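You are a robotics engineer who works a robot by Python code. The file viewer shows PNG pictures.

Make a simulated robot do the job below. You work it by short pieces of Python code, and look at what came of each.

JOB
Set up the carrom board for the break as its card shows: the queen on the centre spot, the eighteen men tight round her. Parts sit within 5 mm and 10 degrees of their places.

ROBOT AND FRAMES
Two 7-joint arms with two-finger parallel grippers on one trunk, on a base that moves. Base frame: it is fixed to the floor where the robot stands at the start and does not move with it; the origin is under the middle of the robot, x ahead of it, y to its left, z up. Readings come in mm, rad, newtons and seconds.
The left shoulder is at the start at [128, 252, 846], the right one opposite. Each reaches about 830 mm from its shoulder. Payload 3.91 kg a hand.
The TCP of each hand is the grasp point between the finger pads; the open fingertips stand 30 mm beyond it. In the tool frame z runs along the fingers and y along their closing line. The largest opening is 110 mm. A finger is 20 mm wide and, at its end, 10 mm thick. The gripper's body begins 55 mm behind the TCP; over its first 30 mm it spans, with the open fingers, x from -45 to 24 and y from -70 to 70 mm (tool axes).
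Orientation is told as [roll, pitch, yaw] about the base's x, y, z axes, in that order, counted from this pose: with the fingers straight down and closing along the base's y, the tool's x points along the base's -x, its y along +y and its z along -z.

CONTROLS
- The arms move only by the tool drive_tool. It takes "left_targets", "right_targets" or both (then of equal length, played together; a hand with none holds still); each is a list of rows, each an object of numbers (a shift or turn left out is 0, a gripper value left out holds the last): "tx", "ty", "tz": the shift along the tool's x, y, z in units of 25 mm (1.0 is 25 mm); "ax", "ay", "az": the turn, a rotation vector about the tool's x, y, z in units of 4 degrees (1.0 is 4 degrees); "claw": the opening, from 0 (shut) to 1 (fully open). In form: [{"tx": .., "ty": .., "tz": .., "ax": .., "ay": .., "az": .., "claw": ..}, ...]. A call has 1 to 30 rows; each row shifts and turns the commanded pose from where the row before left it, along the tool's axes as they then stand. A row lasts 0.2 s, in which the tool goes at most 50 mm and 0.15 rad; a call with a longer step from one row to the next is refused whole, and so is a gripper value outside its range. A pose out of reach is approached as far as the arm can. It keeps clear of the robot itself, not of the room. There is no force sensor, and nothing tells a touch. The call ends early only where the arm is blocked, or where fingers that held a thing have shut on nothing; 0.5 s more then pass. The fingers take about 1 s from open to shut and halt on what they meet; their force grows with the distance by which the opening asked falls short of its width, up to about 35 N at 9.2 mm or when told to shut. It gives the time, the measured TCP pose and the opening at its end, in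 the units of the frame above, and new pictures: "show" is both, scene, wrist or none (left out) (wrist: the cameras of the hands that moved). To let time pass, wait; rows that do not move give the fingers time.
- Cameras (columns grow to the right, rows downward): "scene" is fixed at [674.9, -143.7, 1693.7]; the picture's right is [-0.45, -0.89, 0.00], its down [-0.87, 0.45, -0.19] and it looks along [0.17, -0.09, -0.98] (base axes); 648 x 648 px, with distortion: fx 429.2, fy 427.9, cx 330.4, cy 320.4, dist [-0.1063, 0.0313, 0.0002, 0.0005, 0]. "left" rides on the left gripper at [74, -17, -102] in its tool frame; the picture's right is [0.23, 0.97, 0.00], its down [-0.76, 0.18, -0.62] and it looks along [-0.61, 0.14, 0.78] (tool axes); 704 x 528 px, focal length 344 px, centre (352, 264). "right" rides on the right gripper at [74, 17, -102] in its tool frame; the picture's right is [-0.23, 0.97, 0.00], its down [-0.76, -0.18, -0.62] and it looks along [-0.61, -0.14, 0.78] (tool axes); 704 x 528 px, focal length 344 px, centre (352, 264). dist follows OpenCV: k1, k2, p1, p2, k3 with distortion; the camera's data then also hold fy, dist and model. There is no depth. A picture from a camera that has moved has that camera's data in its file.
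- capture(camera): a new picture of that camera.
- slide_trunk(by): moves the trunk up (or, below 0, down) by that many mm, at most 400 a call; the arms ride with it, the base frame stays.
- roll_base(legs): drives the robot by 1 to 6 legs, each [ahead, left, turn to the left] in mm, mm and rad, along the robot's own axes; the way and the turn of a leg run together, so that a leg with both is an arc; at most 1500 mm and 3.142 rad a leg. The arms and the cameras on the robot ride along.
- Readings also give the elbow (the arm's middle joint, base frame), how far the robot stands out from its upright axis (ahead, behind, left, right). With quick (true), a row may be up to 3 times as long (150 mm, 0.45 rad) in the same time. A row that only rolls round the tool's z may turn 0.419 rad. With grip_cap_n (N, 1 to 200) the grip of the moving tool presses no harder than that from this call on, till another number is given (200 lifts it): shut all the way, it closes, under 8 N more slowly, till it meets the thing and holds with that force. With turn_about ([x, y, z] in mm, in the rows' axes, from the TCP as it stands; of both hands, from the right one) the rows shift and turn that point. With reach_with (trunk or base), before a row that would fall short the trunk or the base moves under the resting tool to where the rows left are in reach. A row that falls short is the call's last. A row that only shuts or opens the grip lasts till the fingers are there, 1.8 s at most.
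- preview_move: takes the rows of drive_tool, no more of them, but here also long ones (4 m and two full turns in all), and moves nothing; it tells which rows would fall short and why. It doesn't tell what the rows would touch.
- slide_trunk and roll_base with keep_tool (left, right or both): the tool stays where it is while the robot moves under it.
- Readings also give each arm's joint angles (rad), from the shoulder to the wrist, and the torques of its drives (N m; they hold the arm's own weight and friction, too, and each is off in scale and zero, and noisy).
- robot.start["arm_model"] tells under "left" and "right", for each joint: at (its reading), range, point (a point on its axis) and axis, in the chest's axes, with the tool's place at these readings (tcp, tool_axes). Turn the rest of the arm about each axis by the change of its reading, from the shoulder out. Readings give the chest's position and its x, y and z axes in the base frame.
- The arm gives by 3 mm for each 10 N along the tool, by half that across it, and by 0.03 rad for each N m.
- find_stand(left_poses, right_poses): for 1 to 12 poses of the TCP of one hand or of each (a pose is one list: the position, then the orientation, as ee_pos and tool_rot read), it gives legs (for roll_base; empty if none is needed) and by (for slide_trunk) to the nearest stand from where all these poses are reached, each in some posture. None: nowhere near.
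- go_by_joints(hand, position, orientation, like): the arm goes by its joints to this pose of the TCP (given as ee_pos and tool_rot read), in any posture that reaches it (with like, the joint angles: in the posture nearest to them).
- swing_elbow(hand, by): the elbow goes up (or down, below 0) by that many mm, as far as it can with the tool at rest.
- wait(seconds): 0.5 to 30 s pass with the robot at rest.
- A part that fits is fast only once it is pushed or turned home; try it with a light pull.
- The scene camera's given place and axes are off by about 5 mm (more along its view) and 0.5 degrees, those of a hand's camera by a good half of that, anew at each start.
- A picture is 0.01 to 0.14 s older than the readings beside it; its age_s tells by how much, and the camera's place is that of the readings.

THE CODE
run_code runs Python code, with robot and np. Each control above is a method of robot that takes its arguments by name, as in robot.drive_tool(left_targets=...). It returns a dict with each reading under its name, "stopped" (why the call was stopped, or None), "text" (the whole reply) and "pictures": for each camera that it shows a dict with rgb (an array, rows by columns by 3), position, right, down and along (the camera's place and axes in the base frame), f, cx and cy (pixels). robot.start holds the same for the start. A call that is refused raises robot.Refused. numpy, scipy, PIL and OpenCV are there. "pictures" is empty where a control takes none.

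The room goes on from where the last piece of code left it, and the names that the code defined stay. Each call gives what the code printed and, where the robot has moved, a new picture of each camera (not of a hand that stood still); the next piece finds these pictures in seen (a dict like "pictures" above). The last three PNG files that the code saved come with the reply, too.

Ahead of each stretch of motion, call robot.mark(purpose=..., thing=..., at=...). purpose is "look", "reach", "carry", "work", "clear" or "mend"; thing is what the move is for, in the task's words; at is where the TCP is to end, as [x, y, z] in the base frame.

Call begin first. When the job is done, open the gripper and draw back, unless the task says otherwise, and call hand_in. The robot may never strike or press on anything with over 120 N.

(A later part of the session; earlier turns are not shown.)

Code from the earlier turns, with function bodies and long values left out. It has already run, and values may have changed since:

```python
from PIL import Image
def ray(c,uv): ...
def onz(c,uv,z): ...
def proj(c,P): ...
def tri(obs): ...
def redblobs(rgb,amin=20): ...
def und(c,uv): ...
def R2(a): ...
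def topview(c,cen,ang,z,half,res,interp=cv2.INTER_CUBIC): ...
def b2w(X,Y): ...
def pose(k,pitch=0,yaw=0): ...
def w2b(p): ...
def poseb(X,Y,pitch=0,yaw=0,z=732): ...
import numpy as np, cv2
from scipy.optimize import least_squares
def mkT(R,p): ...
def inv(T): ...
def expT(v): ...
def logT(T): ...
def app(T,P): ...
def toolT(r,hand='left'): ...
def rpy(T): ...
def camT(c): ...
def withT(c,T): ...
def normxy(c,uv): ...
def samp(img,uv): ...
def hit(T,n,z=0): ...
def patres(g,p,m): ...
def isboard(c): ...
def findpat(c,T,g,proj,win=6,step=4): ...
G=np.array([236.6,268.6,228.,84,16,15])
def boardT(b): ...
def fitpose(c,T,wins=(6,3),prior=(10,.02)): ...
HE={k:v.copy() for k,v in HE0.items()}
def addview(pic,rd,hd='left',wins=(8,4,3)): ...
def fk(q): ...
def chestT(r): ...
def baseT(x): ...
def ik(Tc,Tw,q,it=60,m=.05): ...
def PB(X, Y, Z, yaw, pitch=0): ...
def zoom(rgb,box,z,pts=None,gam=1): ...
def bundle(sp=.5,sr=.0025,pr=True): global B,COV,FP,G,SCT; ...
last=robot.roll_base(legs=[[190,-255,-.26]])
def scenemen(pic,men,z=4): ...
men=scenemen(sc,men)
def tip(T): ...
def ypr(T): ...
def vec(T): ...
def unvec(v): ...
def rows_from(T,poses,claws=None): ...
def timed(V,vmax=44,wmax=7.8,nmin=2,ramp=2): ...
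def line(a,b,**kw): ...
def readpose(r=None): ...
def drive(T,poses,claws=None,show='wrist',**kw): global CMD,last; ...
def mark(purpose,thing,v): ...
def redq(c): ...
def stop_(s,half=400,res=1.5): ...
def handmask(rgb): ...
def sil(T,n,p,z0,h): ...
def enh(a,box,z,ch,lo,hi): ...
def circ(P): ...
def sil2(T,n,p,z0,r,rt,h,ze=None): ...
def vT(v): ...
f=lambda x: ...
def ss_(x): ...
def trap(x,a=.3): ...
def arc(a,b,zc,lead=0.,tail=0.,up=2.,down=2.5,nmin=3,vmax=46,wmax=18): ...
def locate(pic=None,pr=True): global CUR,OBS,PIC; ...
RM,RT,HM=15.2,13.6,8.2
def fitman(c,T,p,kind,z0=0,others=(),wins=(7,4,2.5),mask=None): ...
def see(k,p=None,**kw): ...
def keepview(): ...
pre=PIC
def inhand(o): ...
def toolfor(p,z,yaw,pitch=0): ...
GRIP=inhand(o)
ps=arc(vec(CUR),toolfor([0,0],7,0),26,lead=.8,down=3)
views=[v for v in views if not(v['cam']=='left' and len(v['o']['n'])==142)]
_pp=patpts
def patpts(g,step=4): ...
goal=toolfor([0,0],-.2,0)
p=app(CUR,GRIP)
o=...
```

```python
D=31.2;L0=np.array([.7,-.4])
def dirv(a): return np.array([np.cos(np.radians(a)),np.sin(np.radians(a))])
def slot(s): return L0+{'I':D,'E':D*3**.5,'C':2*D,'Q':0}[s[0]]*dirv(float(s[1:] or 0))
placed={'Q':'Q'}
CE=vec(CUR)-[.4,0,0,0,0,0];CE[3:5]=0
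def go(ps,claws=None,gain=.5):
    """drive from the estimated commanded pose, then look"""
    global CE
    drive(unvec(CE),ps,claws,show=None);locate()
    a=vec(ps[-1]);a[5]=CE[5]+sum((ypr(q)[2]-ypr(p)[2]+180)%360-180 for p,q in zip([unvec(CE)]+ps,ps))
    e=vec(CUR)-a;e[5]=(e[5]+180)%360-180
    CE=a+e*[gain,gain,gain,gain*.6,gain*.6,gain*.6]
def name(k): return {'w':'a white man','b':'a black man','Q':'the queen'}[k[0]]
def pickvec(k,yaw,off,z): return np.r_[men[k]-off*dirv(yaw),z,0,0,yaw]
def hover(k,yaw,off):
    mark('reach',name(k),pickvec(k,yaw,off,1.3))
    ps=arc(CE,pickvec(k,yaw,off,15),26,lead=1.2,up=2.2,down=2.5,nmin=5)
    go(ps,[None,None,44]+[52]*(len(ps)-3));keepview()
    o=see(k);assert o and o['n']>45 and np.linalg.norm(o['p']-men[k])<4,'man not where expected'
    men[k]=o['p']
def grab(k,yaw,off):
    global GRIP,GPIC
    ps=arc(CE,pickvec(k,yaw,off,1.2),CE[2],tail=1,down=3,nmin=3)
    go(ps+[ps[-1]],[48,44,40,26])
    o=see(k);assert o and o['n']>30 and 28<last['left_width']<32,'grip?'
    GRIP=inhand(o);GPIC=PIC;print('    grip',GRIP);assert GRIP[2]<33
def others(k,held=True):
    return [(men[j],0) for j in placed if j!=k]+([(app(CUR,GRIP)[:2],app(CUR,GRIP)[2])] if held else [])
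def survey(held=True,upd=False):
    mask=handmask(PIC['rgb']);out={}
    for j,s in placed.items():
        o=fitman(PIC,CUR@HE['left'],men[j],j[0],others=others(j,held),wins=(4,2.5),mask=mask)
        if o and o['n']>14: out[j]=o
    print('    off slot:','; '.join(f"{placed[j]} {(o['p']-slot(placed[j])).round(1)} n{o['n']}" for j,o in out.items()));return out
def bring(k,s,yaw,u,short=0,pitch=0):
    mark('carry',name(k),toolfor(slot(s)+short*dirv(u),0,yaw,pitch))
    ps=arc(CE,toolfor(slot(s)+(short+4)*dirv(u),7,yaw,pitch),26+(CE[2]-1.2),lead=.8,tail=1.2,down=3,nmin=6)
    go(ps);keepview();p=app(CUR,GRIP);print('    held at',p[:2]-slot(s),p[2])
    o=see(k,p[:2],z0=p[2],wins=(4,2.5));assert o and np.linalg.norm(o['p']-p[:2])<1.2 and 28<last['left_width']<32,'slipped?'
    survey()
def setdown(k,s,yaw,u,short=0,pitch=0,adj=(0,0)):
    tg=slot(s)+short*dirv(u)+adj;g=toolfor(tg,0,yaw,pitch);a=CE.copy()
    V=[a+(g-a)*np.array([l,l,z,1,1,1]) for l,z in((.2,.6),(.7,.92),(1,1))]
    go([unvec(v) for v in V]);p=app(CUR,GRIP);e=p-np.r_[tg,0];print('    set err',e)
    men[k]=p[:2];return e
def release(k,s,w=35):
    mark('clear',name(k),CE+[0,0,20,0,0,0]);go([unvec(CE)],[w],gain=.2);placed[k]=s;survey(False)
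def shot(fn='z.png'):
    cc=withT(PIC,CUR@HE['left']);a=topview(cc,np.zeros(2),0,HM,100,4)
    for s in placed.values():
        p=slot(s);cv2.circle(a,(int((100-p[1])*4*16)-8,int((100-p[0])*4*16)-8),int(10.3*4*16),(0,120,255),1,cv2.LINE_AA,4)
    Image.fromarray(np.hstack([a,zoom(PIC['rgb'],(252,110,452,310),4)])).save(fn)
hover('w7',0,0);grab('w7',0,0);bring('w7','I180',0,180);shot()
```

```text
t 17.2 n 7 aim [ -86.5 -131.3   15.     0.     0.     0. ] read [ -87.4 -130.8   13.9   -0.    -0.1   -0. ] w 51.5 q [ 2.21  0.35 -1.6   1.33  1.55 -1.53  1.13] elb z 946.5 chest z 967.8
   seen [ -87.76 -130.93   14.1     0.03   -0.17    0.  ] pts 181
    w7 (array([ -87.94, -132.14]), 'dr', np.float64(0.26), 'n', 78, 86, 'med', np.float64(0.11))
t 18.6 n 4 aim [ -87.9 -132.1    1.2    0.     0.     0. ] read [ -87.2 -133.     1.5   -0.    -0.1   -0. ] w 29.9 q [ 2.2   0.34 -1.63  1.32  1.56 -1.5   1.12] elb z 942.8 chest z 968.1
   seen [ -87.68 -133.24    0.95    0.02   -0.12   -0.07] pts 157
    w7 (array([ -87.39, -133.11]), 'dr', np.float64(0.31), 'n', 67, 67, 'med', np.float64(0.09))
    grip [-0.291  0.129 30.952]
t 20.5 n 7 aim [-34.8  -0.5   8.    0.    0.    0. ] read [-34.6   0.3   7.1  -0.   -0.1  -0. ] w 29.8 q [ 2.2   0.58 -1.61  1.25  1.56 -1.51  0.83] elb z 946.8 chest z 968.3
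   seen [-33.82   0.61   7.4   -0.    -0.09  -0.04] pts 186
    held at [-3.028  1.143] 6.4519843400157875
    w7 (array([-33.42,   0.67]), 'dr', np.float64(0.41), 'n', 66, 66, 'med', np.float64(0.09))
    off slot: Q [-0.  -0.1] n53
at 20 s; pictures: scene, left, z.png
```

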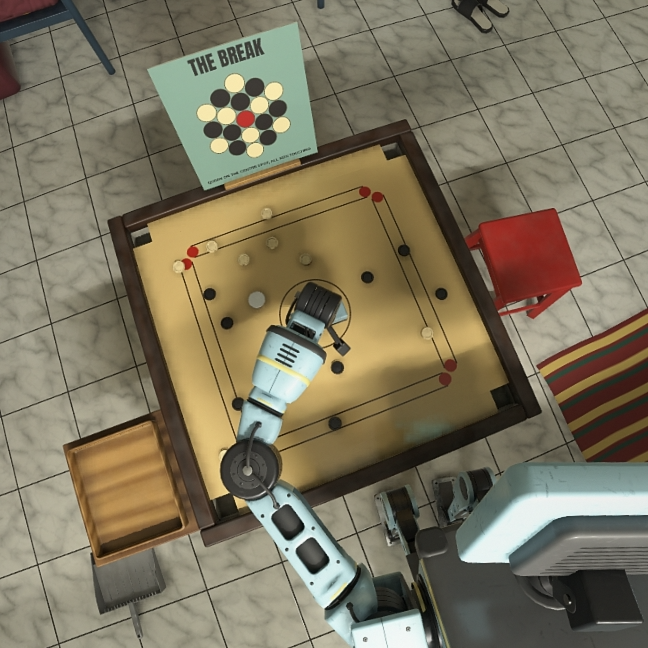

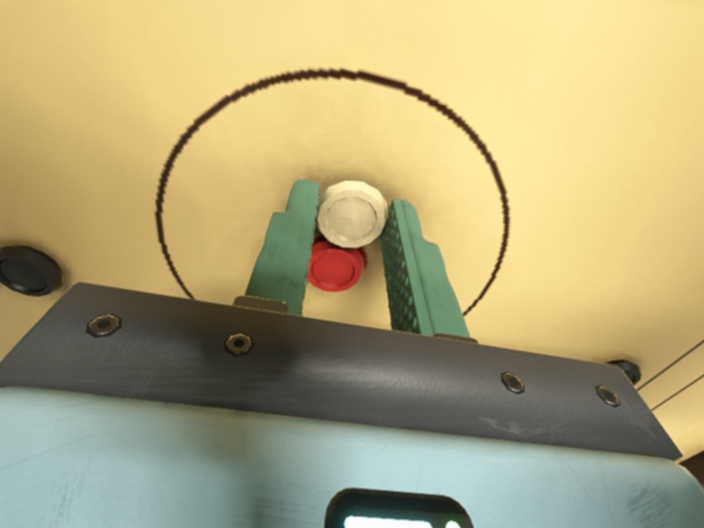

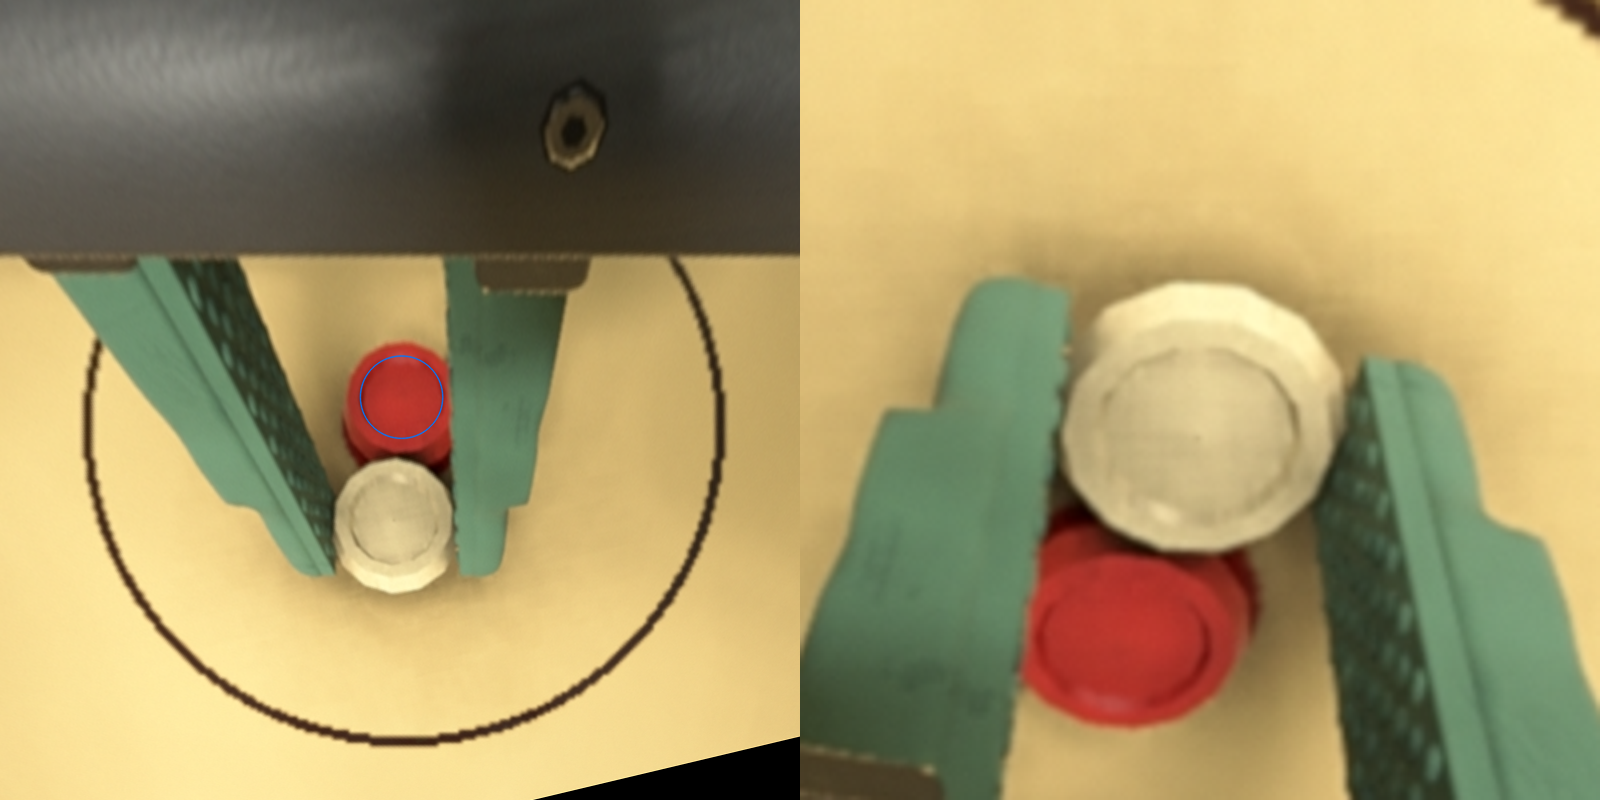

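```python
OFF=np.zeros(6);TR=[]
def go(ps,claws=None,gain=.3):
    global CE,OFF
    a0=CE.copy();q0=np.array(last['left_joint angles'])
    drive(unvec(CE),ps,claws,show=None);locate()
    a=vec(ps[-1]);a[5]=CE[5]+sum((ypr(q)[2]-ypr(p)[2]+180)%360-180 for p,q in zip([unvec(CE)]+ps,ps))
    e=vec(CUR)-a;e[5]=(e[5]+180)%360-180
    TR.append(dict(a0=a0,a=a,e=e+OFF,dq=np.array(last['left_joint angles'])-q0,q=np.array(last['left_joint angles']),Tc=chestT(last)))
    CE=a+e*gain;OFF=OFF+e*gain
CE[:2]-=.2
e=setdown('w7','I180',0,180)
if np.hypot(*e[:2])<.9 and e[2]<1:
    release('w7','I180');shot('a.png')
    hover('b6',-45,-3);grab('b6',-45,-3);bring('b6','I240',-90,270);shot()
else: survey();shot()
```

```text
t 21.2 n 3 aim [-30.8  -0.5   1.    0.    0.    0. ] read [-30.9  -1.7  -0.   -0.   -0.1  -0.2] w 29.8 q [ 2.19  0.56 -1.61  1.23  1.56 -1.5   0.81] elb z 942.2 chest z 968.3
   seen [-31.19  -0.28   1.31   0.01  -0.12  -0.14] pts 154
    set err [-0.397  0.253  0.355]
t 21.8 n 1 aim [-30.9  -0.5   1.1   0.   -0.   -0. ] read [-31.   -1.8   0.1  -0.   -0.1  -0. ] w 34.5 q [ 2.19  0.56 -1.61  1.23  1.56 -1.5   0.81] elb z 942.2 chest z 968.3
   seen [-30.84  -0.79   0.72  -0.    -0.11  -0.03] pts 179
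    off slot: Q [-0.1 -0.2] n59; I180 [-0.3 -0.3] n65
t 24.1 n 9 aim [-137.3   -5.6   15.     0.     0.   -45. ] read [-136.3   -6.4   15.9   -0.1    0.2  -45. ] w 51.5 q [ 2.23  0.76 -1.62  1.75  1.56 -1.52  0.36] elb z 950.0 chest z 967.9
   seen [-136.62   -6.27   15.34   -0.07    0.23  -44.96] pts 133
    b6 (array([-139.54,   -3.38]), 'dr', np.float64(0.06), 'n', 82, 95, 'med', np.float64(0.11))
t 25.6 n 4 aim [-137.4   -5.5    1.2    0.     0.   -45. ] read [-136.5   -6.     0.5    0.     0.   -44.9] w 30.0 q [ 2.2   0.76 -1.63  1.76  1.53 -1.5   0.37] elb z 945.9 chest z 967.9
   seen [-137.14   -5.99    1.04    0.05   -0.06  -44.9 ] pts 101
    b6 (array([-139.6 ,   -3.28]), 'dr', np.float64(0.11), 'n', 59, 62, 'med', np.float64(0.11))
    grip [ 3.655  0.182 31.041]
t 28.1 n 10 aim [-15.1 -35.1   8.    0.    0.  -90. ] read [-12.5 -36.5   9.1   0.2  -0.1 -89.9] w 30.0 q [ 2.2   0.44 -1.58  1.08  1.55 -1.52 -0.78] elb z 940.3 chest z 968.0
   seen [-14.51 -35.93   8.93   0.1   -0.11 -89.87] pts 142
    held at [ 0.57  -4.854] 7.88023324082361
    b6 (array([-14.45, -32.15]), 'dr', np.float64(0.05), 'n', 61, 62, 'med', np.float64(0.1))
    off slot: Q [ 0.3 -0. ] n74; I180 [-0.3 -0.4] n82
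at 28 s; pictures: scene, left, a.png, z.png
```

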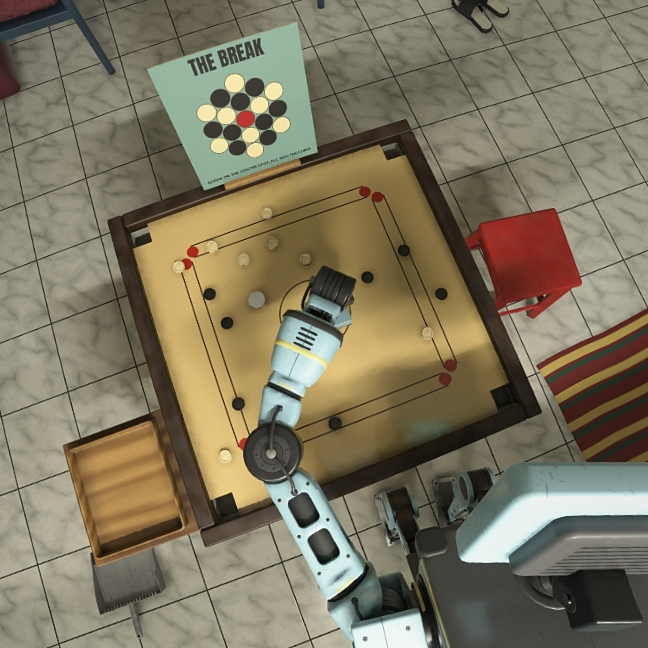

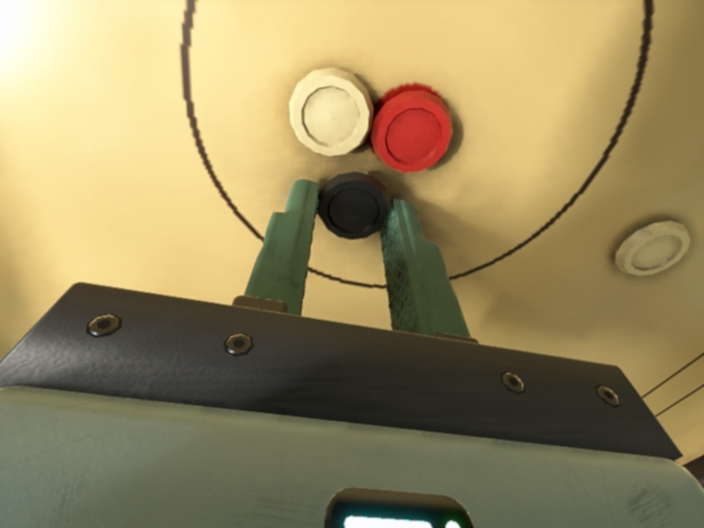

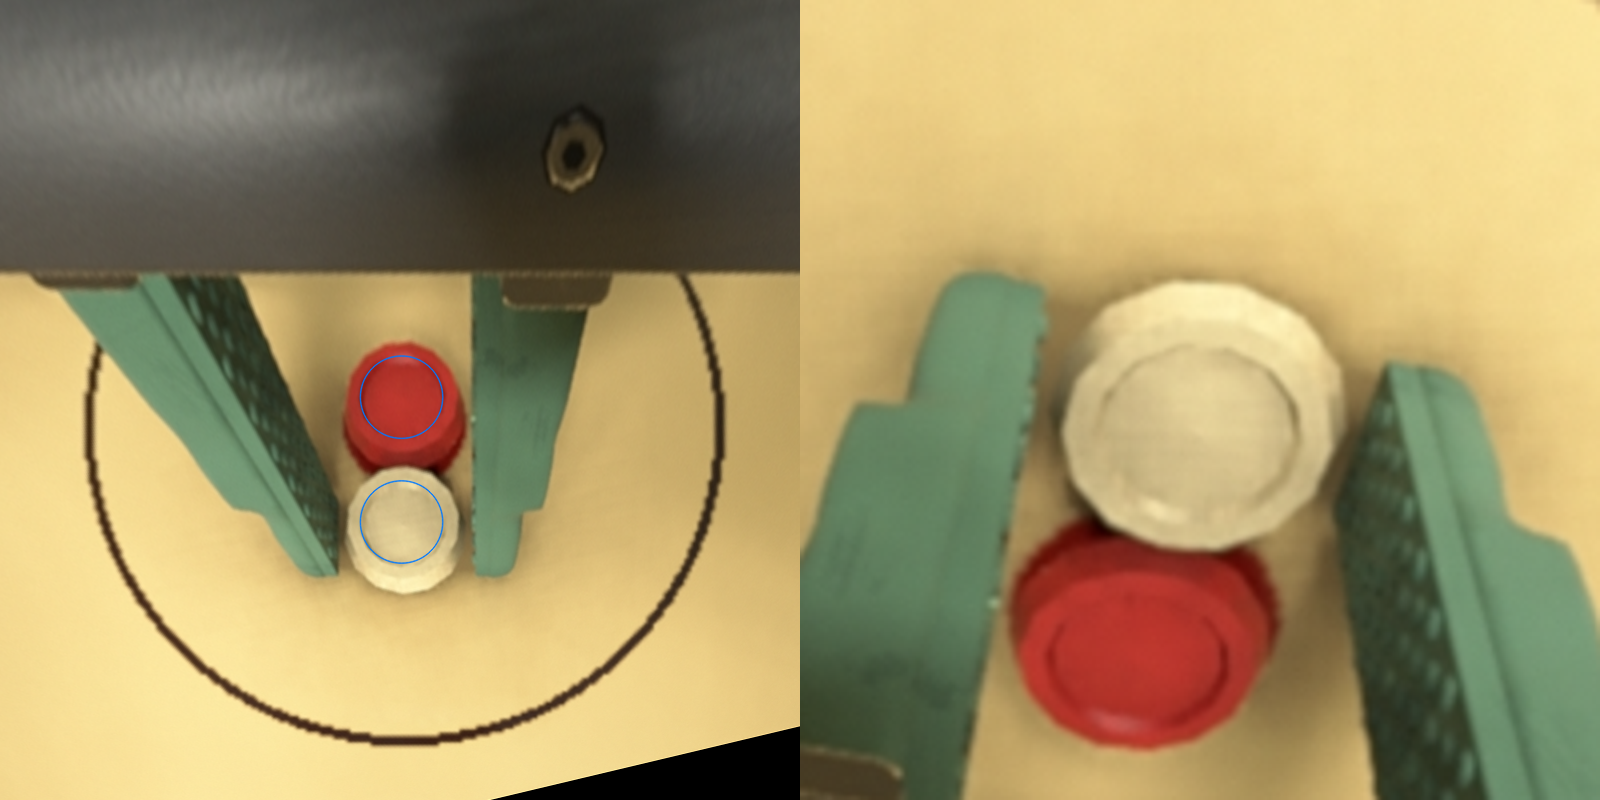

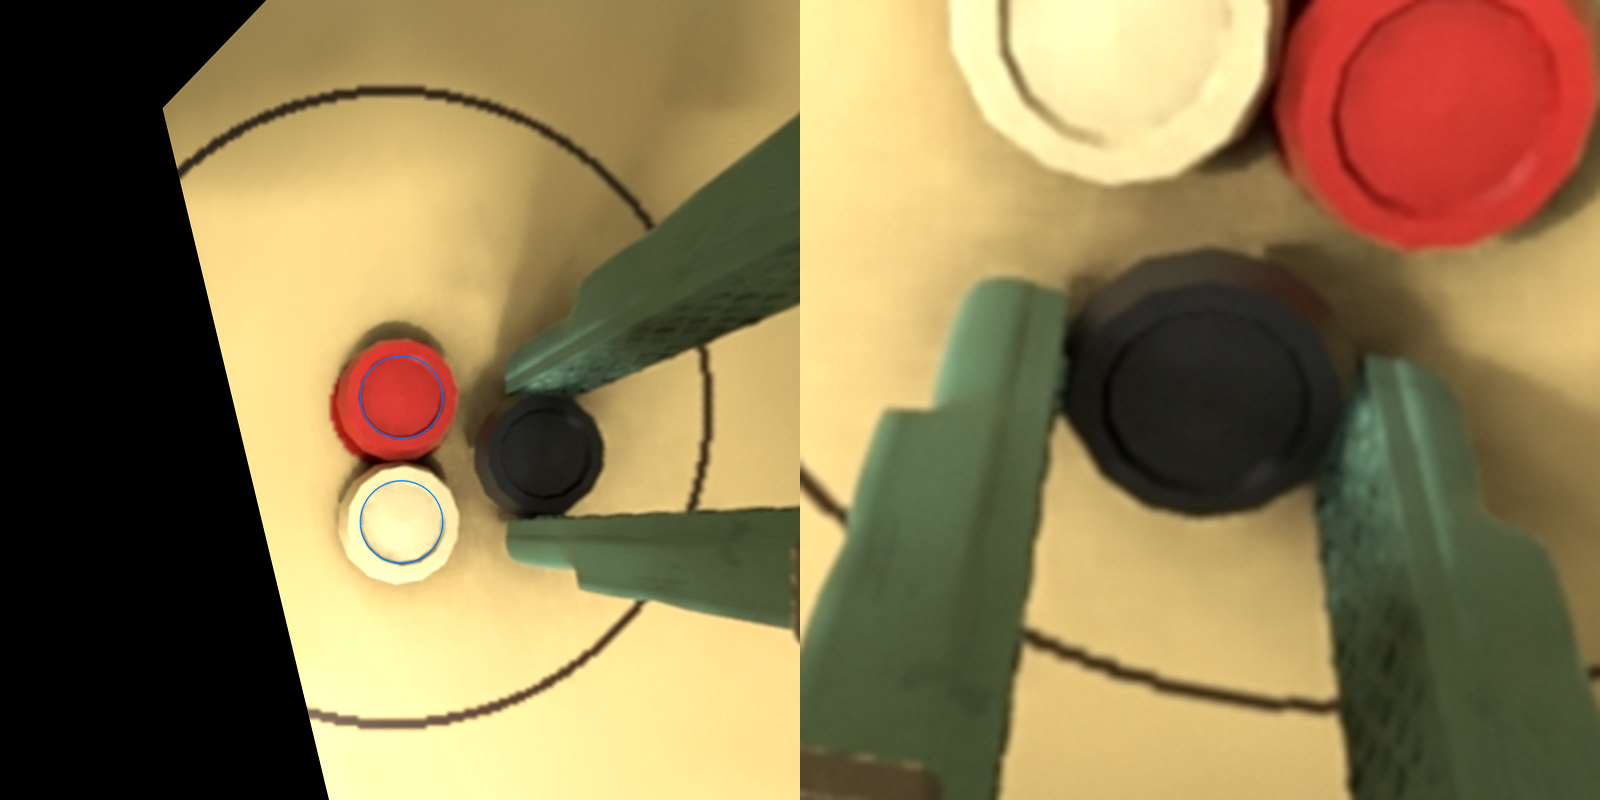

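```python
HEold=HE['left'].copy();bundle(sp=.8,sr=.002)
GRIP=app(HE['left']@inv(HEold),GRIP);print(GRIP)
def locate(pic=None,pr=True):
    global PIC,CUR,OBS
    PIC=pic or robot.capture(camera='left')['pictures']['left'];T0=readpose();d=np.zeros(6);n=0
    for w in(7,3):
        T=T0@expT(d)@HE['left'];o=findpat(PIC,T,G,proj,w,3)
        if o is None: break
        ok=np.ones(len(o['n']),bool)
        for j,p in men.items(): ok&=sil2(T,o['n'],p,0,RM,RT,HM)>(8 if j=='S' else 2)
        o={a:b[ok] for a,b in o.items()}
        f=lambda d:np.r_[patres(G,hit(T0@expT(d)@HE['left'],o['n']),o['m'])*o['sc']/.5,d[:3]/.9,d[3:]/.002]
        g=lambda d:(lambda r:np.r_[r[:-6]/(1+r[:-6]**2)**.35,r[-6:]])(f(d))
        d=least_squares(g,d,x_scale=[1,1,1,.003,.003,.003]).x;n=len(o['n'])
    OBS=o;CUR=T0@expT(d)
    if pr: print('   seen',vec(CUR).round(2),'pts',n)
    return CUR
e=setdown('b6','I240',-90,270)
if np.hypot(*e[:2])<.9 and e[2]<1:
    release('b6','I240');shot('a.png')
    hover('b9',-90,3);grab('b9',-90,3);bring('b9','I120',-90,90);shot()
else: survey();shot()
```

```text
B [ 876.701 -218.976  699.244   -0.111] [0.411 0.271 0.66  0.001]
G [238.574 270.371 229.52   84.061  16.127  14.799] 0.19734184722877657
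HEl [  71.963  -17.722 -100.308] [3.14  9.744 1.945] [0.14  0.243 0.632] [0.682 0.777 0.818] FP [ 0.728  9.603 29.763] [0.192 0.079 0.296]
fres [ 0.2 -0.2  0.1  0.4 -0.   0.6 -0.2  0.1  0.   0.5  0.   0.3  0.  -0.3 -0.2 -0.4  0.  -0.2  0.3 -0.2  0.1 -0.5]
left 165 [ 0.43 -0.1  -0.55] [ 1.8 -1.7  0.5]
right 287 [-0.08  0.88  0.5 ] [-0.  -1.3  1. ]
left 310 [-0.67 -0.62  0.88] [-0.7  2.7 -1.6]
right 530 [ 0.17  0.12 -0.04] [-0.8  2.  -0.4]
left 561 [ 0.01 -0.84 -1.15] [-2.  -0.3  0.3]
right 191 [-0.13  0.23 -0.18] [-0.5 -0.1  1.4]
left 127 [-0.77  0.33  0.1 ] [ 0.6 -0.4  0.2]
left 133 [ 0.32  0.06 -0.17] [-0.3  0.2  1.2]
left 124 [-1.01 -0.81  0.48] [-0.7  0.5  0.5]
left 188 [ 0.41  0.07 -0.16] [ 0.5  0.5 -0.8]
left 156 [0.17 0.18 0.3 ] [-0.1 -1.2 -0.3]
left 181 [ 0.29 -0.27 -0.24] [-0.5 -1.  -0.6]
left 186 [-0.96  0.08 -0.36] [-0.   1.1 -0.1]
left 133 [0.15 0.02 0.54] [0.1 0.1 0.3]
left 142 [ 0.63 -1.65  0.11] [ 1.4  0.  -0.8]
[ 3.485  0.206 31.344]
t 29.0 n 3 aim [-15.1 -30.9   1.3   0.    0.  -90. ] read [-13.8 -30.9   0.7   0.2  -0.1 -89.9] w 30.0 q [ 2.18  0.45 -1.59  1.08  1.55 -1.51 -0.79] elb z 939.4 chest z 968.0
   seen [-14.09 -30.77   1.33   0.09  -0.09 -89.93] pts 159
    set err [ 1.015  0.138 -0.022]
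    off slot: Q [ 0.2 -0. ] n71; I180 [-0.3 -0.3] n79
at 29 s; pictures: scene, left, z.png
```

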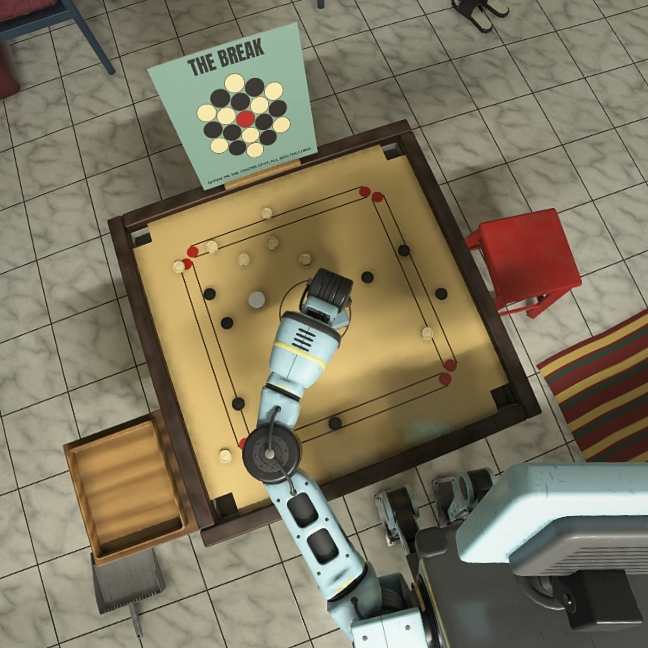

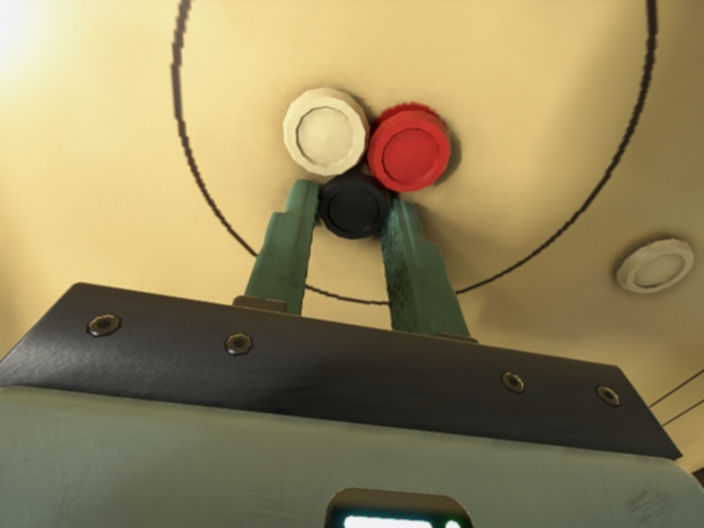

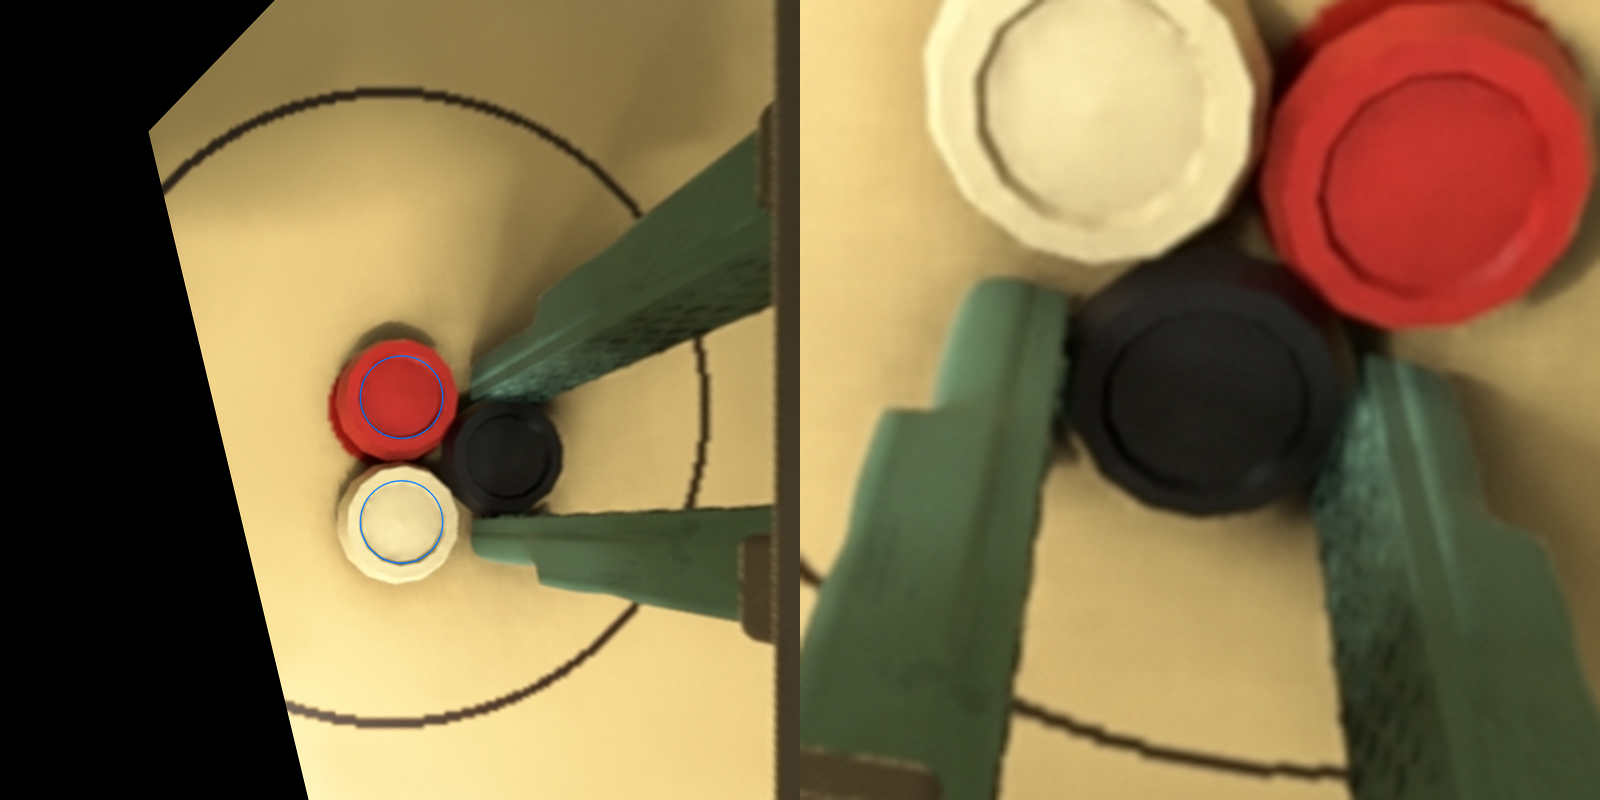

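```python
D=31.0
def release(k,s,e=None,w=35):
    ps=[];cl=[];v=CE.copy()
    if e is not None and np.hypot(*e[:2])>.75:
        v[:2]-=e[:2];ps=[unvec(v)];cl=[None]
    mark('clear',name(k),v);go(ps+[unvec(v)],cl+[w],gain=.15);placed[k]=s
    for j,o in survey(False).items():
        if o['n']>45: men[j]=o['p']
release('b6','I240',e);shot('a.png')
hover('b9',-90,3);grab('b9',-90,3);bring('b9','I120',-90,90);shot()
for t in TR: print(t['a'][[0,1,2,5]].round(0),t['e'][:3].round(2),t['dq'].round(3))
```

```text
t 29.7 n 2 aim [-15.8 -31.    1.3   0.   -0.  -90. ] read [-15.6 -30.4   2.1   0.2  -0.1 -89.9] w 34.8 q [ 2.18  0.45 -1.58  1.09  1.54 -1.51 -0.78] elb z 939.9 chest z 968.0
   seen [-15.92 -30.5    1.44   0.11  -0.12 -89.92] pts 149
    off slot: Q [0.4 0.2] n71; I180 [-0.4 -0.3] n80; I240 [-0.4  0.1] n41
t 32.0 n 10 aim [-256.8   50.4   15.     0.     0.   -90. ] read [-257.7   50.2   15.7    0.2    0.   -89.9] w 51.9 q [ 2.22  1.07 -1.63  2.27  1.52 -1.52 -0.22] elb z 949.8 chest z 968.8
   seen [-255.46   49.71   17.08    0.21   -0.01  -89.94] pts 149
    b9 (array([-256.68,   47.82]), 'dr', np.float64(0.1), 'n', 73, 87, 'med', np.float64(0.14))
t 33.4 n 4 aim [-256.7   50.8    1.2    0.     0.   -90. ] read [-256.7   50.8    1.2    0.1    0.   -89.9] w 29.9 q [ 2.19  1.07 -1.64  2.26  1.48 -1.5  -0.22] elb z 946.3 chest z 968.8
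   seen [-257.03   51.26    0.88    0.03    0.02  -89.91] pts 98
    b9 (array([-256.59,   47.62]), 'dr', np.float64(-0.12), 'n', 53, 56, 'med', np.float64(0.17))
    grip [-3.64   0.436 30.881]
t 35.7 n 10 aim [-15.2  34.1   7.9   0.    0.  -90. ] read [-15.5  33.    8.5   0.1   0.  -89.9] w 29.9 q [ 2.2   0.6  -1.6   1.16  1.56 -1.52 -0.86] elb z 947.0 chest z 967.9
   seen [-14.75  34.31   9.01   0.01   0.02 -89.93] pts 193
    held at [0.491 4.224] 8.12856619494709
    b9 (array([-14.6 ,  30.44]), 'dr', np.float64(-0.22), 'n', 42, 52, 'med', np.float64(0.16))
    off slot: Q [0.1 0.4] n29; I180 [-0.8 -4.9] n23
[-31.  -1.   1.   0.] [-0.4   0.25  0.35] [-0.011 -0.014  0.    -0.026 -0.005  0.009 -0.013]
[-31.  -0.   1.  -0.] [-0.05 -0.26 -0.23] [0.    0.    0.    0.002 0.    0.002 0.   ]
[-137.   -6.   15.  -45.] [ 0.53 -0.67  0.38] [ 0.037  0.194 -0.014  0.524  0.004 -0.023 -0.45 ]
[-137.   -6.    1.  -45.] [ 0.37 -0.68 -0.01] [-0.028  0.001 -0.006  0.007 -0.03   0.026  0.004]
[-15. -35.   8. -90.] [ 0.75 -1.19  0.98] [-0.005 -0.319  0.042 -0.681  0.024 -0.028 -1.147]
[-15. -31.   1. -90.] [ 1.36 -0.46  0.34] [-0.013  0.009 -0.002  0.002 -0.007  0.011 -0.009]
[-16. -31.   1. -90.] [ 0.55 -0.06  0.46] [ 0.     0.005  0.002  0.014 -0.001  0.     0.009]
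[-257.   50.   15.  -90.] [ 1.93 -1.15  2.45] [ 0.039  0.618 -0.045  1.174 -0.027 -0.007  0.558]
[-257.   51.    1.  -90.] [ 0.68 -0.23  0.68] [-0.033  0.    -0.014 -0.007 -0.038  0.023 -0.003]
[-15.  34.   8. -90.] [ 1.4  -0.32  2.03] [ 0.012 -0.475  0.047 -1.103  0.082 -0.02  -0.63 ]
at 36 s; pictures: scene, left, a.png, z.png
```

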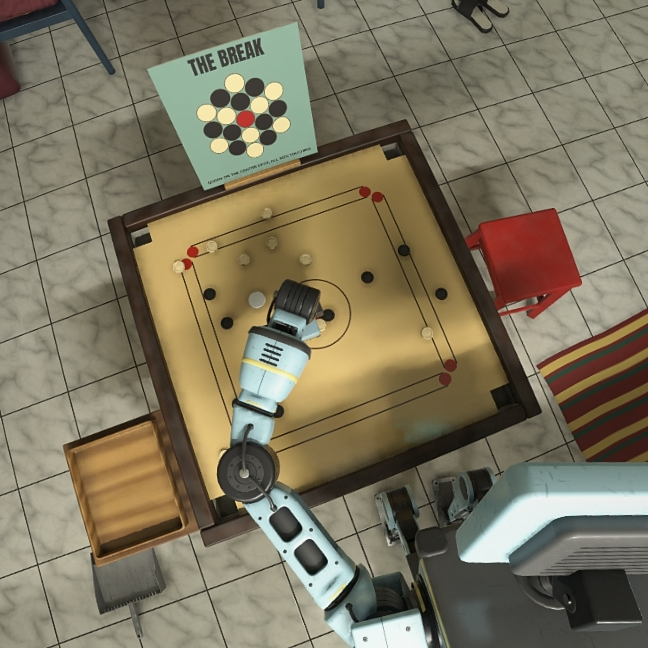

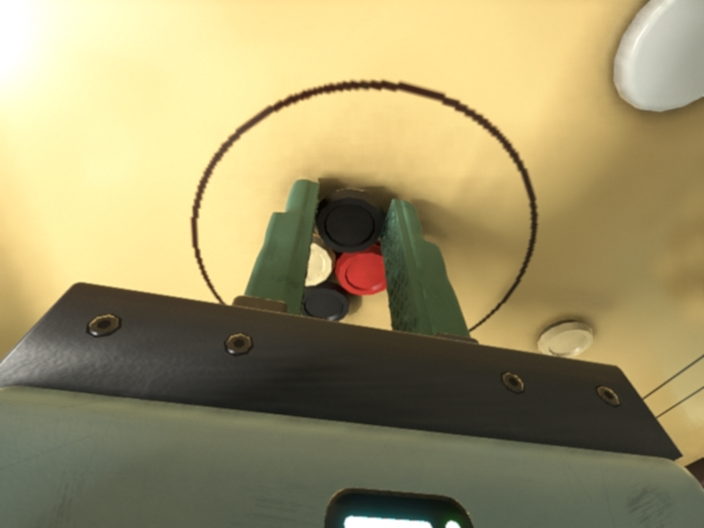

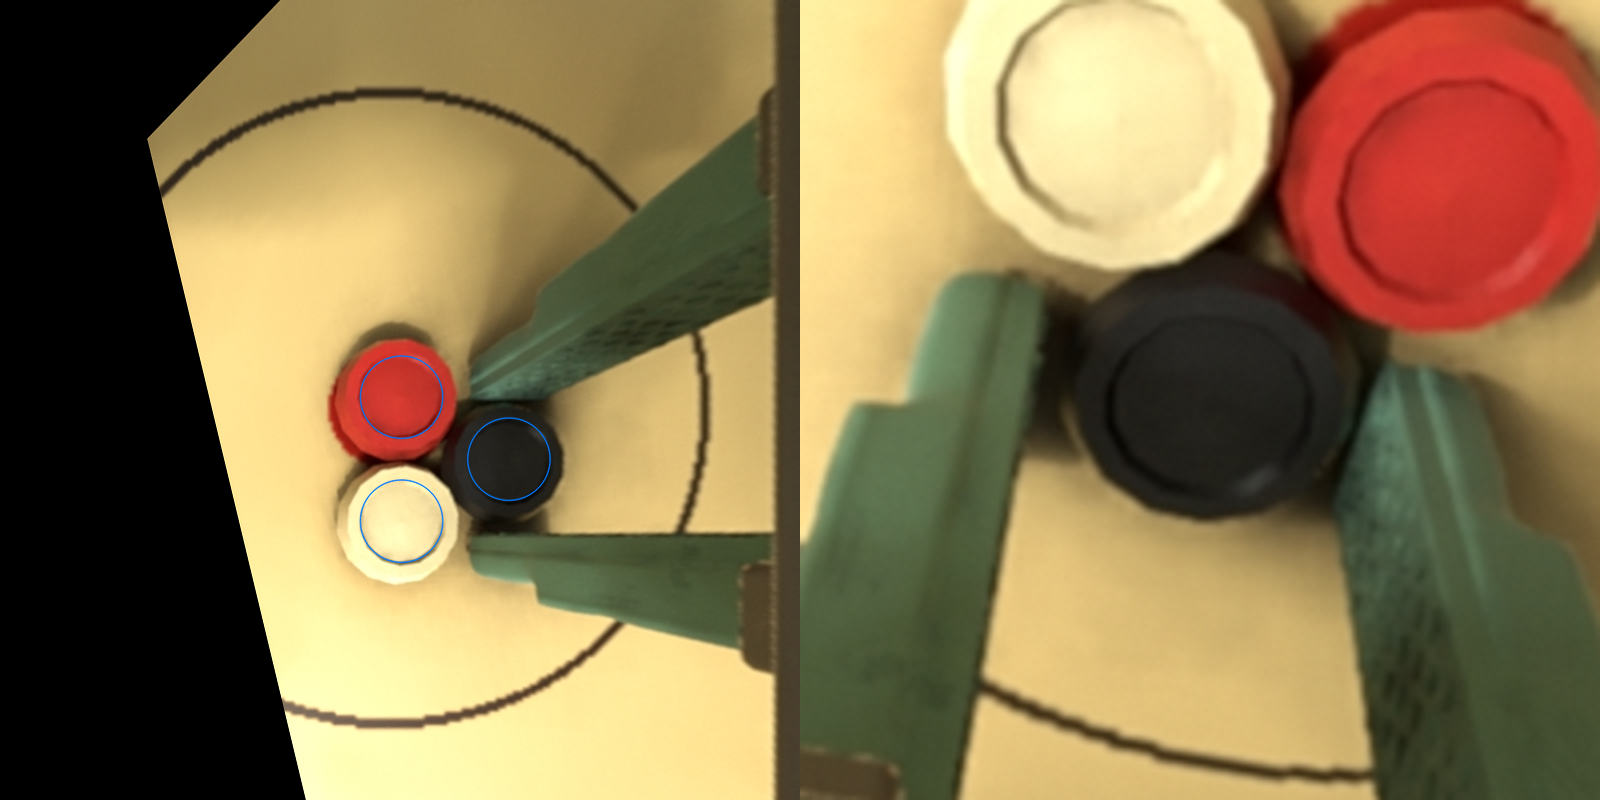

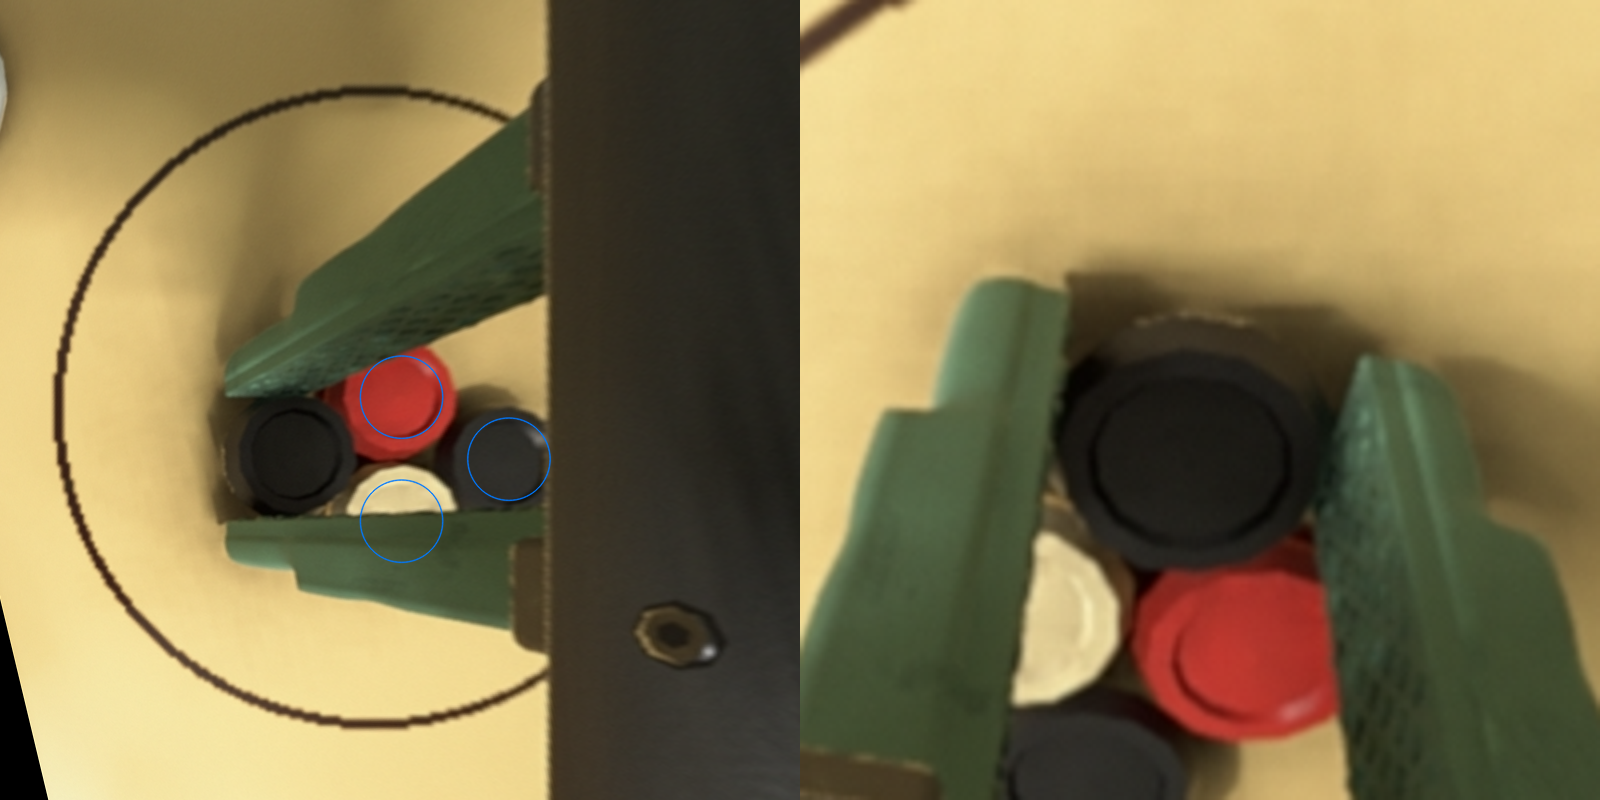

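```python
def put(k,s,yaw,u,**kw):
    e=setdown(k,s,yaw,u,**kw);assert np.hypot(*e[:2])<1.8 and e[2]<1.3,'set-down off'
    release(k,s,e);shot('a.png')
put('b9','I120',-90,90,adj=(-.2,0))
hover('w9',-25,-3);grab('w9',-25,-3);bring('w9','I60',30,30);shot()
```

```text
t 36.6 n 3 aim [-15.4  30.1   0.9   0.    0.  -90. ] read [-15.5  30.4   0.7   0.1   0.  -89.9] w 29.9 q [ 2.19  0.59 -1.6   1.16  1.56 -1.51 -0.85] elb z 940.7 chest z 967.9
   seen [-15.84  31.3    0.82   0.09   0.03 -89.93] pts 184
    set err [-0.401  1.209 -0.066]
t 37.4 n 2 aim [-15.2  29.2   0.9   0.    0.  -90. ] read [-14.2  29.4   0.1  -0.2   0.1 -89.8] w 35.2 q [ 2.19  0.58 -1.6   1.15  1.56 -1.51 -0.85] elb z 943.0 chest z 967.9
   seen [-15.19  29.7    0.84  -0.24   0.14 -89.78] pts 183
    off slot: Q [0.1 0.2] n40; I240 [-1.   0.7] n20; I120 [-0.6  0.9] n27
t 40.4 n 13 aim [-234.8  304.5   15.     0.     0.   -25. ] read [-234.4  306.1   13.8    0.2    0.2  -25.1] w 52.2 q [ 2.16  1.62 -1.58  1.96  1.54 -1.5   0.06] elb z 952.9 chest z 968.2
   seen [-233.73  305.27   13.96    0.23    0.15  -25.15] pts 82
    w9 (array([-238.45,  305.  ]), 'dr', np.float64(0.29), 'n', 80, 89, 'med', np.float64(0.09))
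t 41.8 n 4 aim [-235.7  303.7    1.2    0.     0.   -25. ] read [-236.5  303.5    0.7    0.2    0.2  -25.1] w 29.1 q [ 2.14  1.62 -1.59  1.97  1.53 -1.46  0.06] elb z 954.6 chest z 968.2
   seen [-236.16  303.88    0.93    0.22    0.15  -25.14] pts 71
    w9 (array([-238.44,  304.99]), 'dr', np.float64(0.29), 'n', 62, 62, 'med', np.float64(0.08))
    grip [ 2.529  0.035 30.941]
t 45.1 n 14 aim [21.9 29.7  7.9  0.   0.  30. ] read [21.5 29.3  8.  -0.1  0.  29.8] w 29.1 q [ 2.19  0.46 -1.57  0.87  1.56 -1.52  1.08] elb z 940.8 chest z 966.8
   seen [21.82 29.75  7.25 -0.13  0.01 29.81] pts 146
    held at [3.405 2.074] 6.305956841135707
    w9 (array([19.63, 28.46]), 'dr', np.float64(0.3), 'n', 62, 62, 'med', np.float64(0.12))
    off slot: Q [ 0.2 -0.1] n69; I180 [-1.   0.2] n69; I240 [-1.  0.] n29; I120 [-1.1  0. ] n64
at 45 s; pictures: scene, left, a.png, z.png
```

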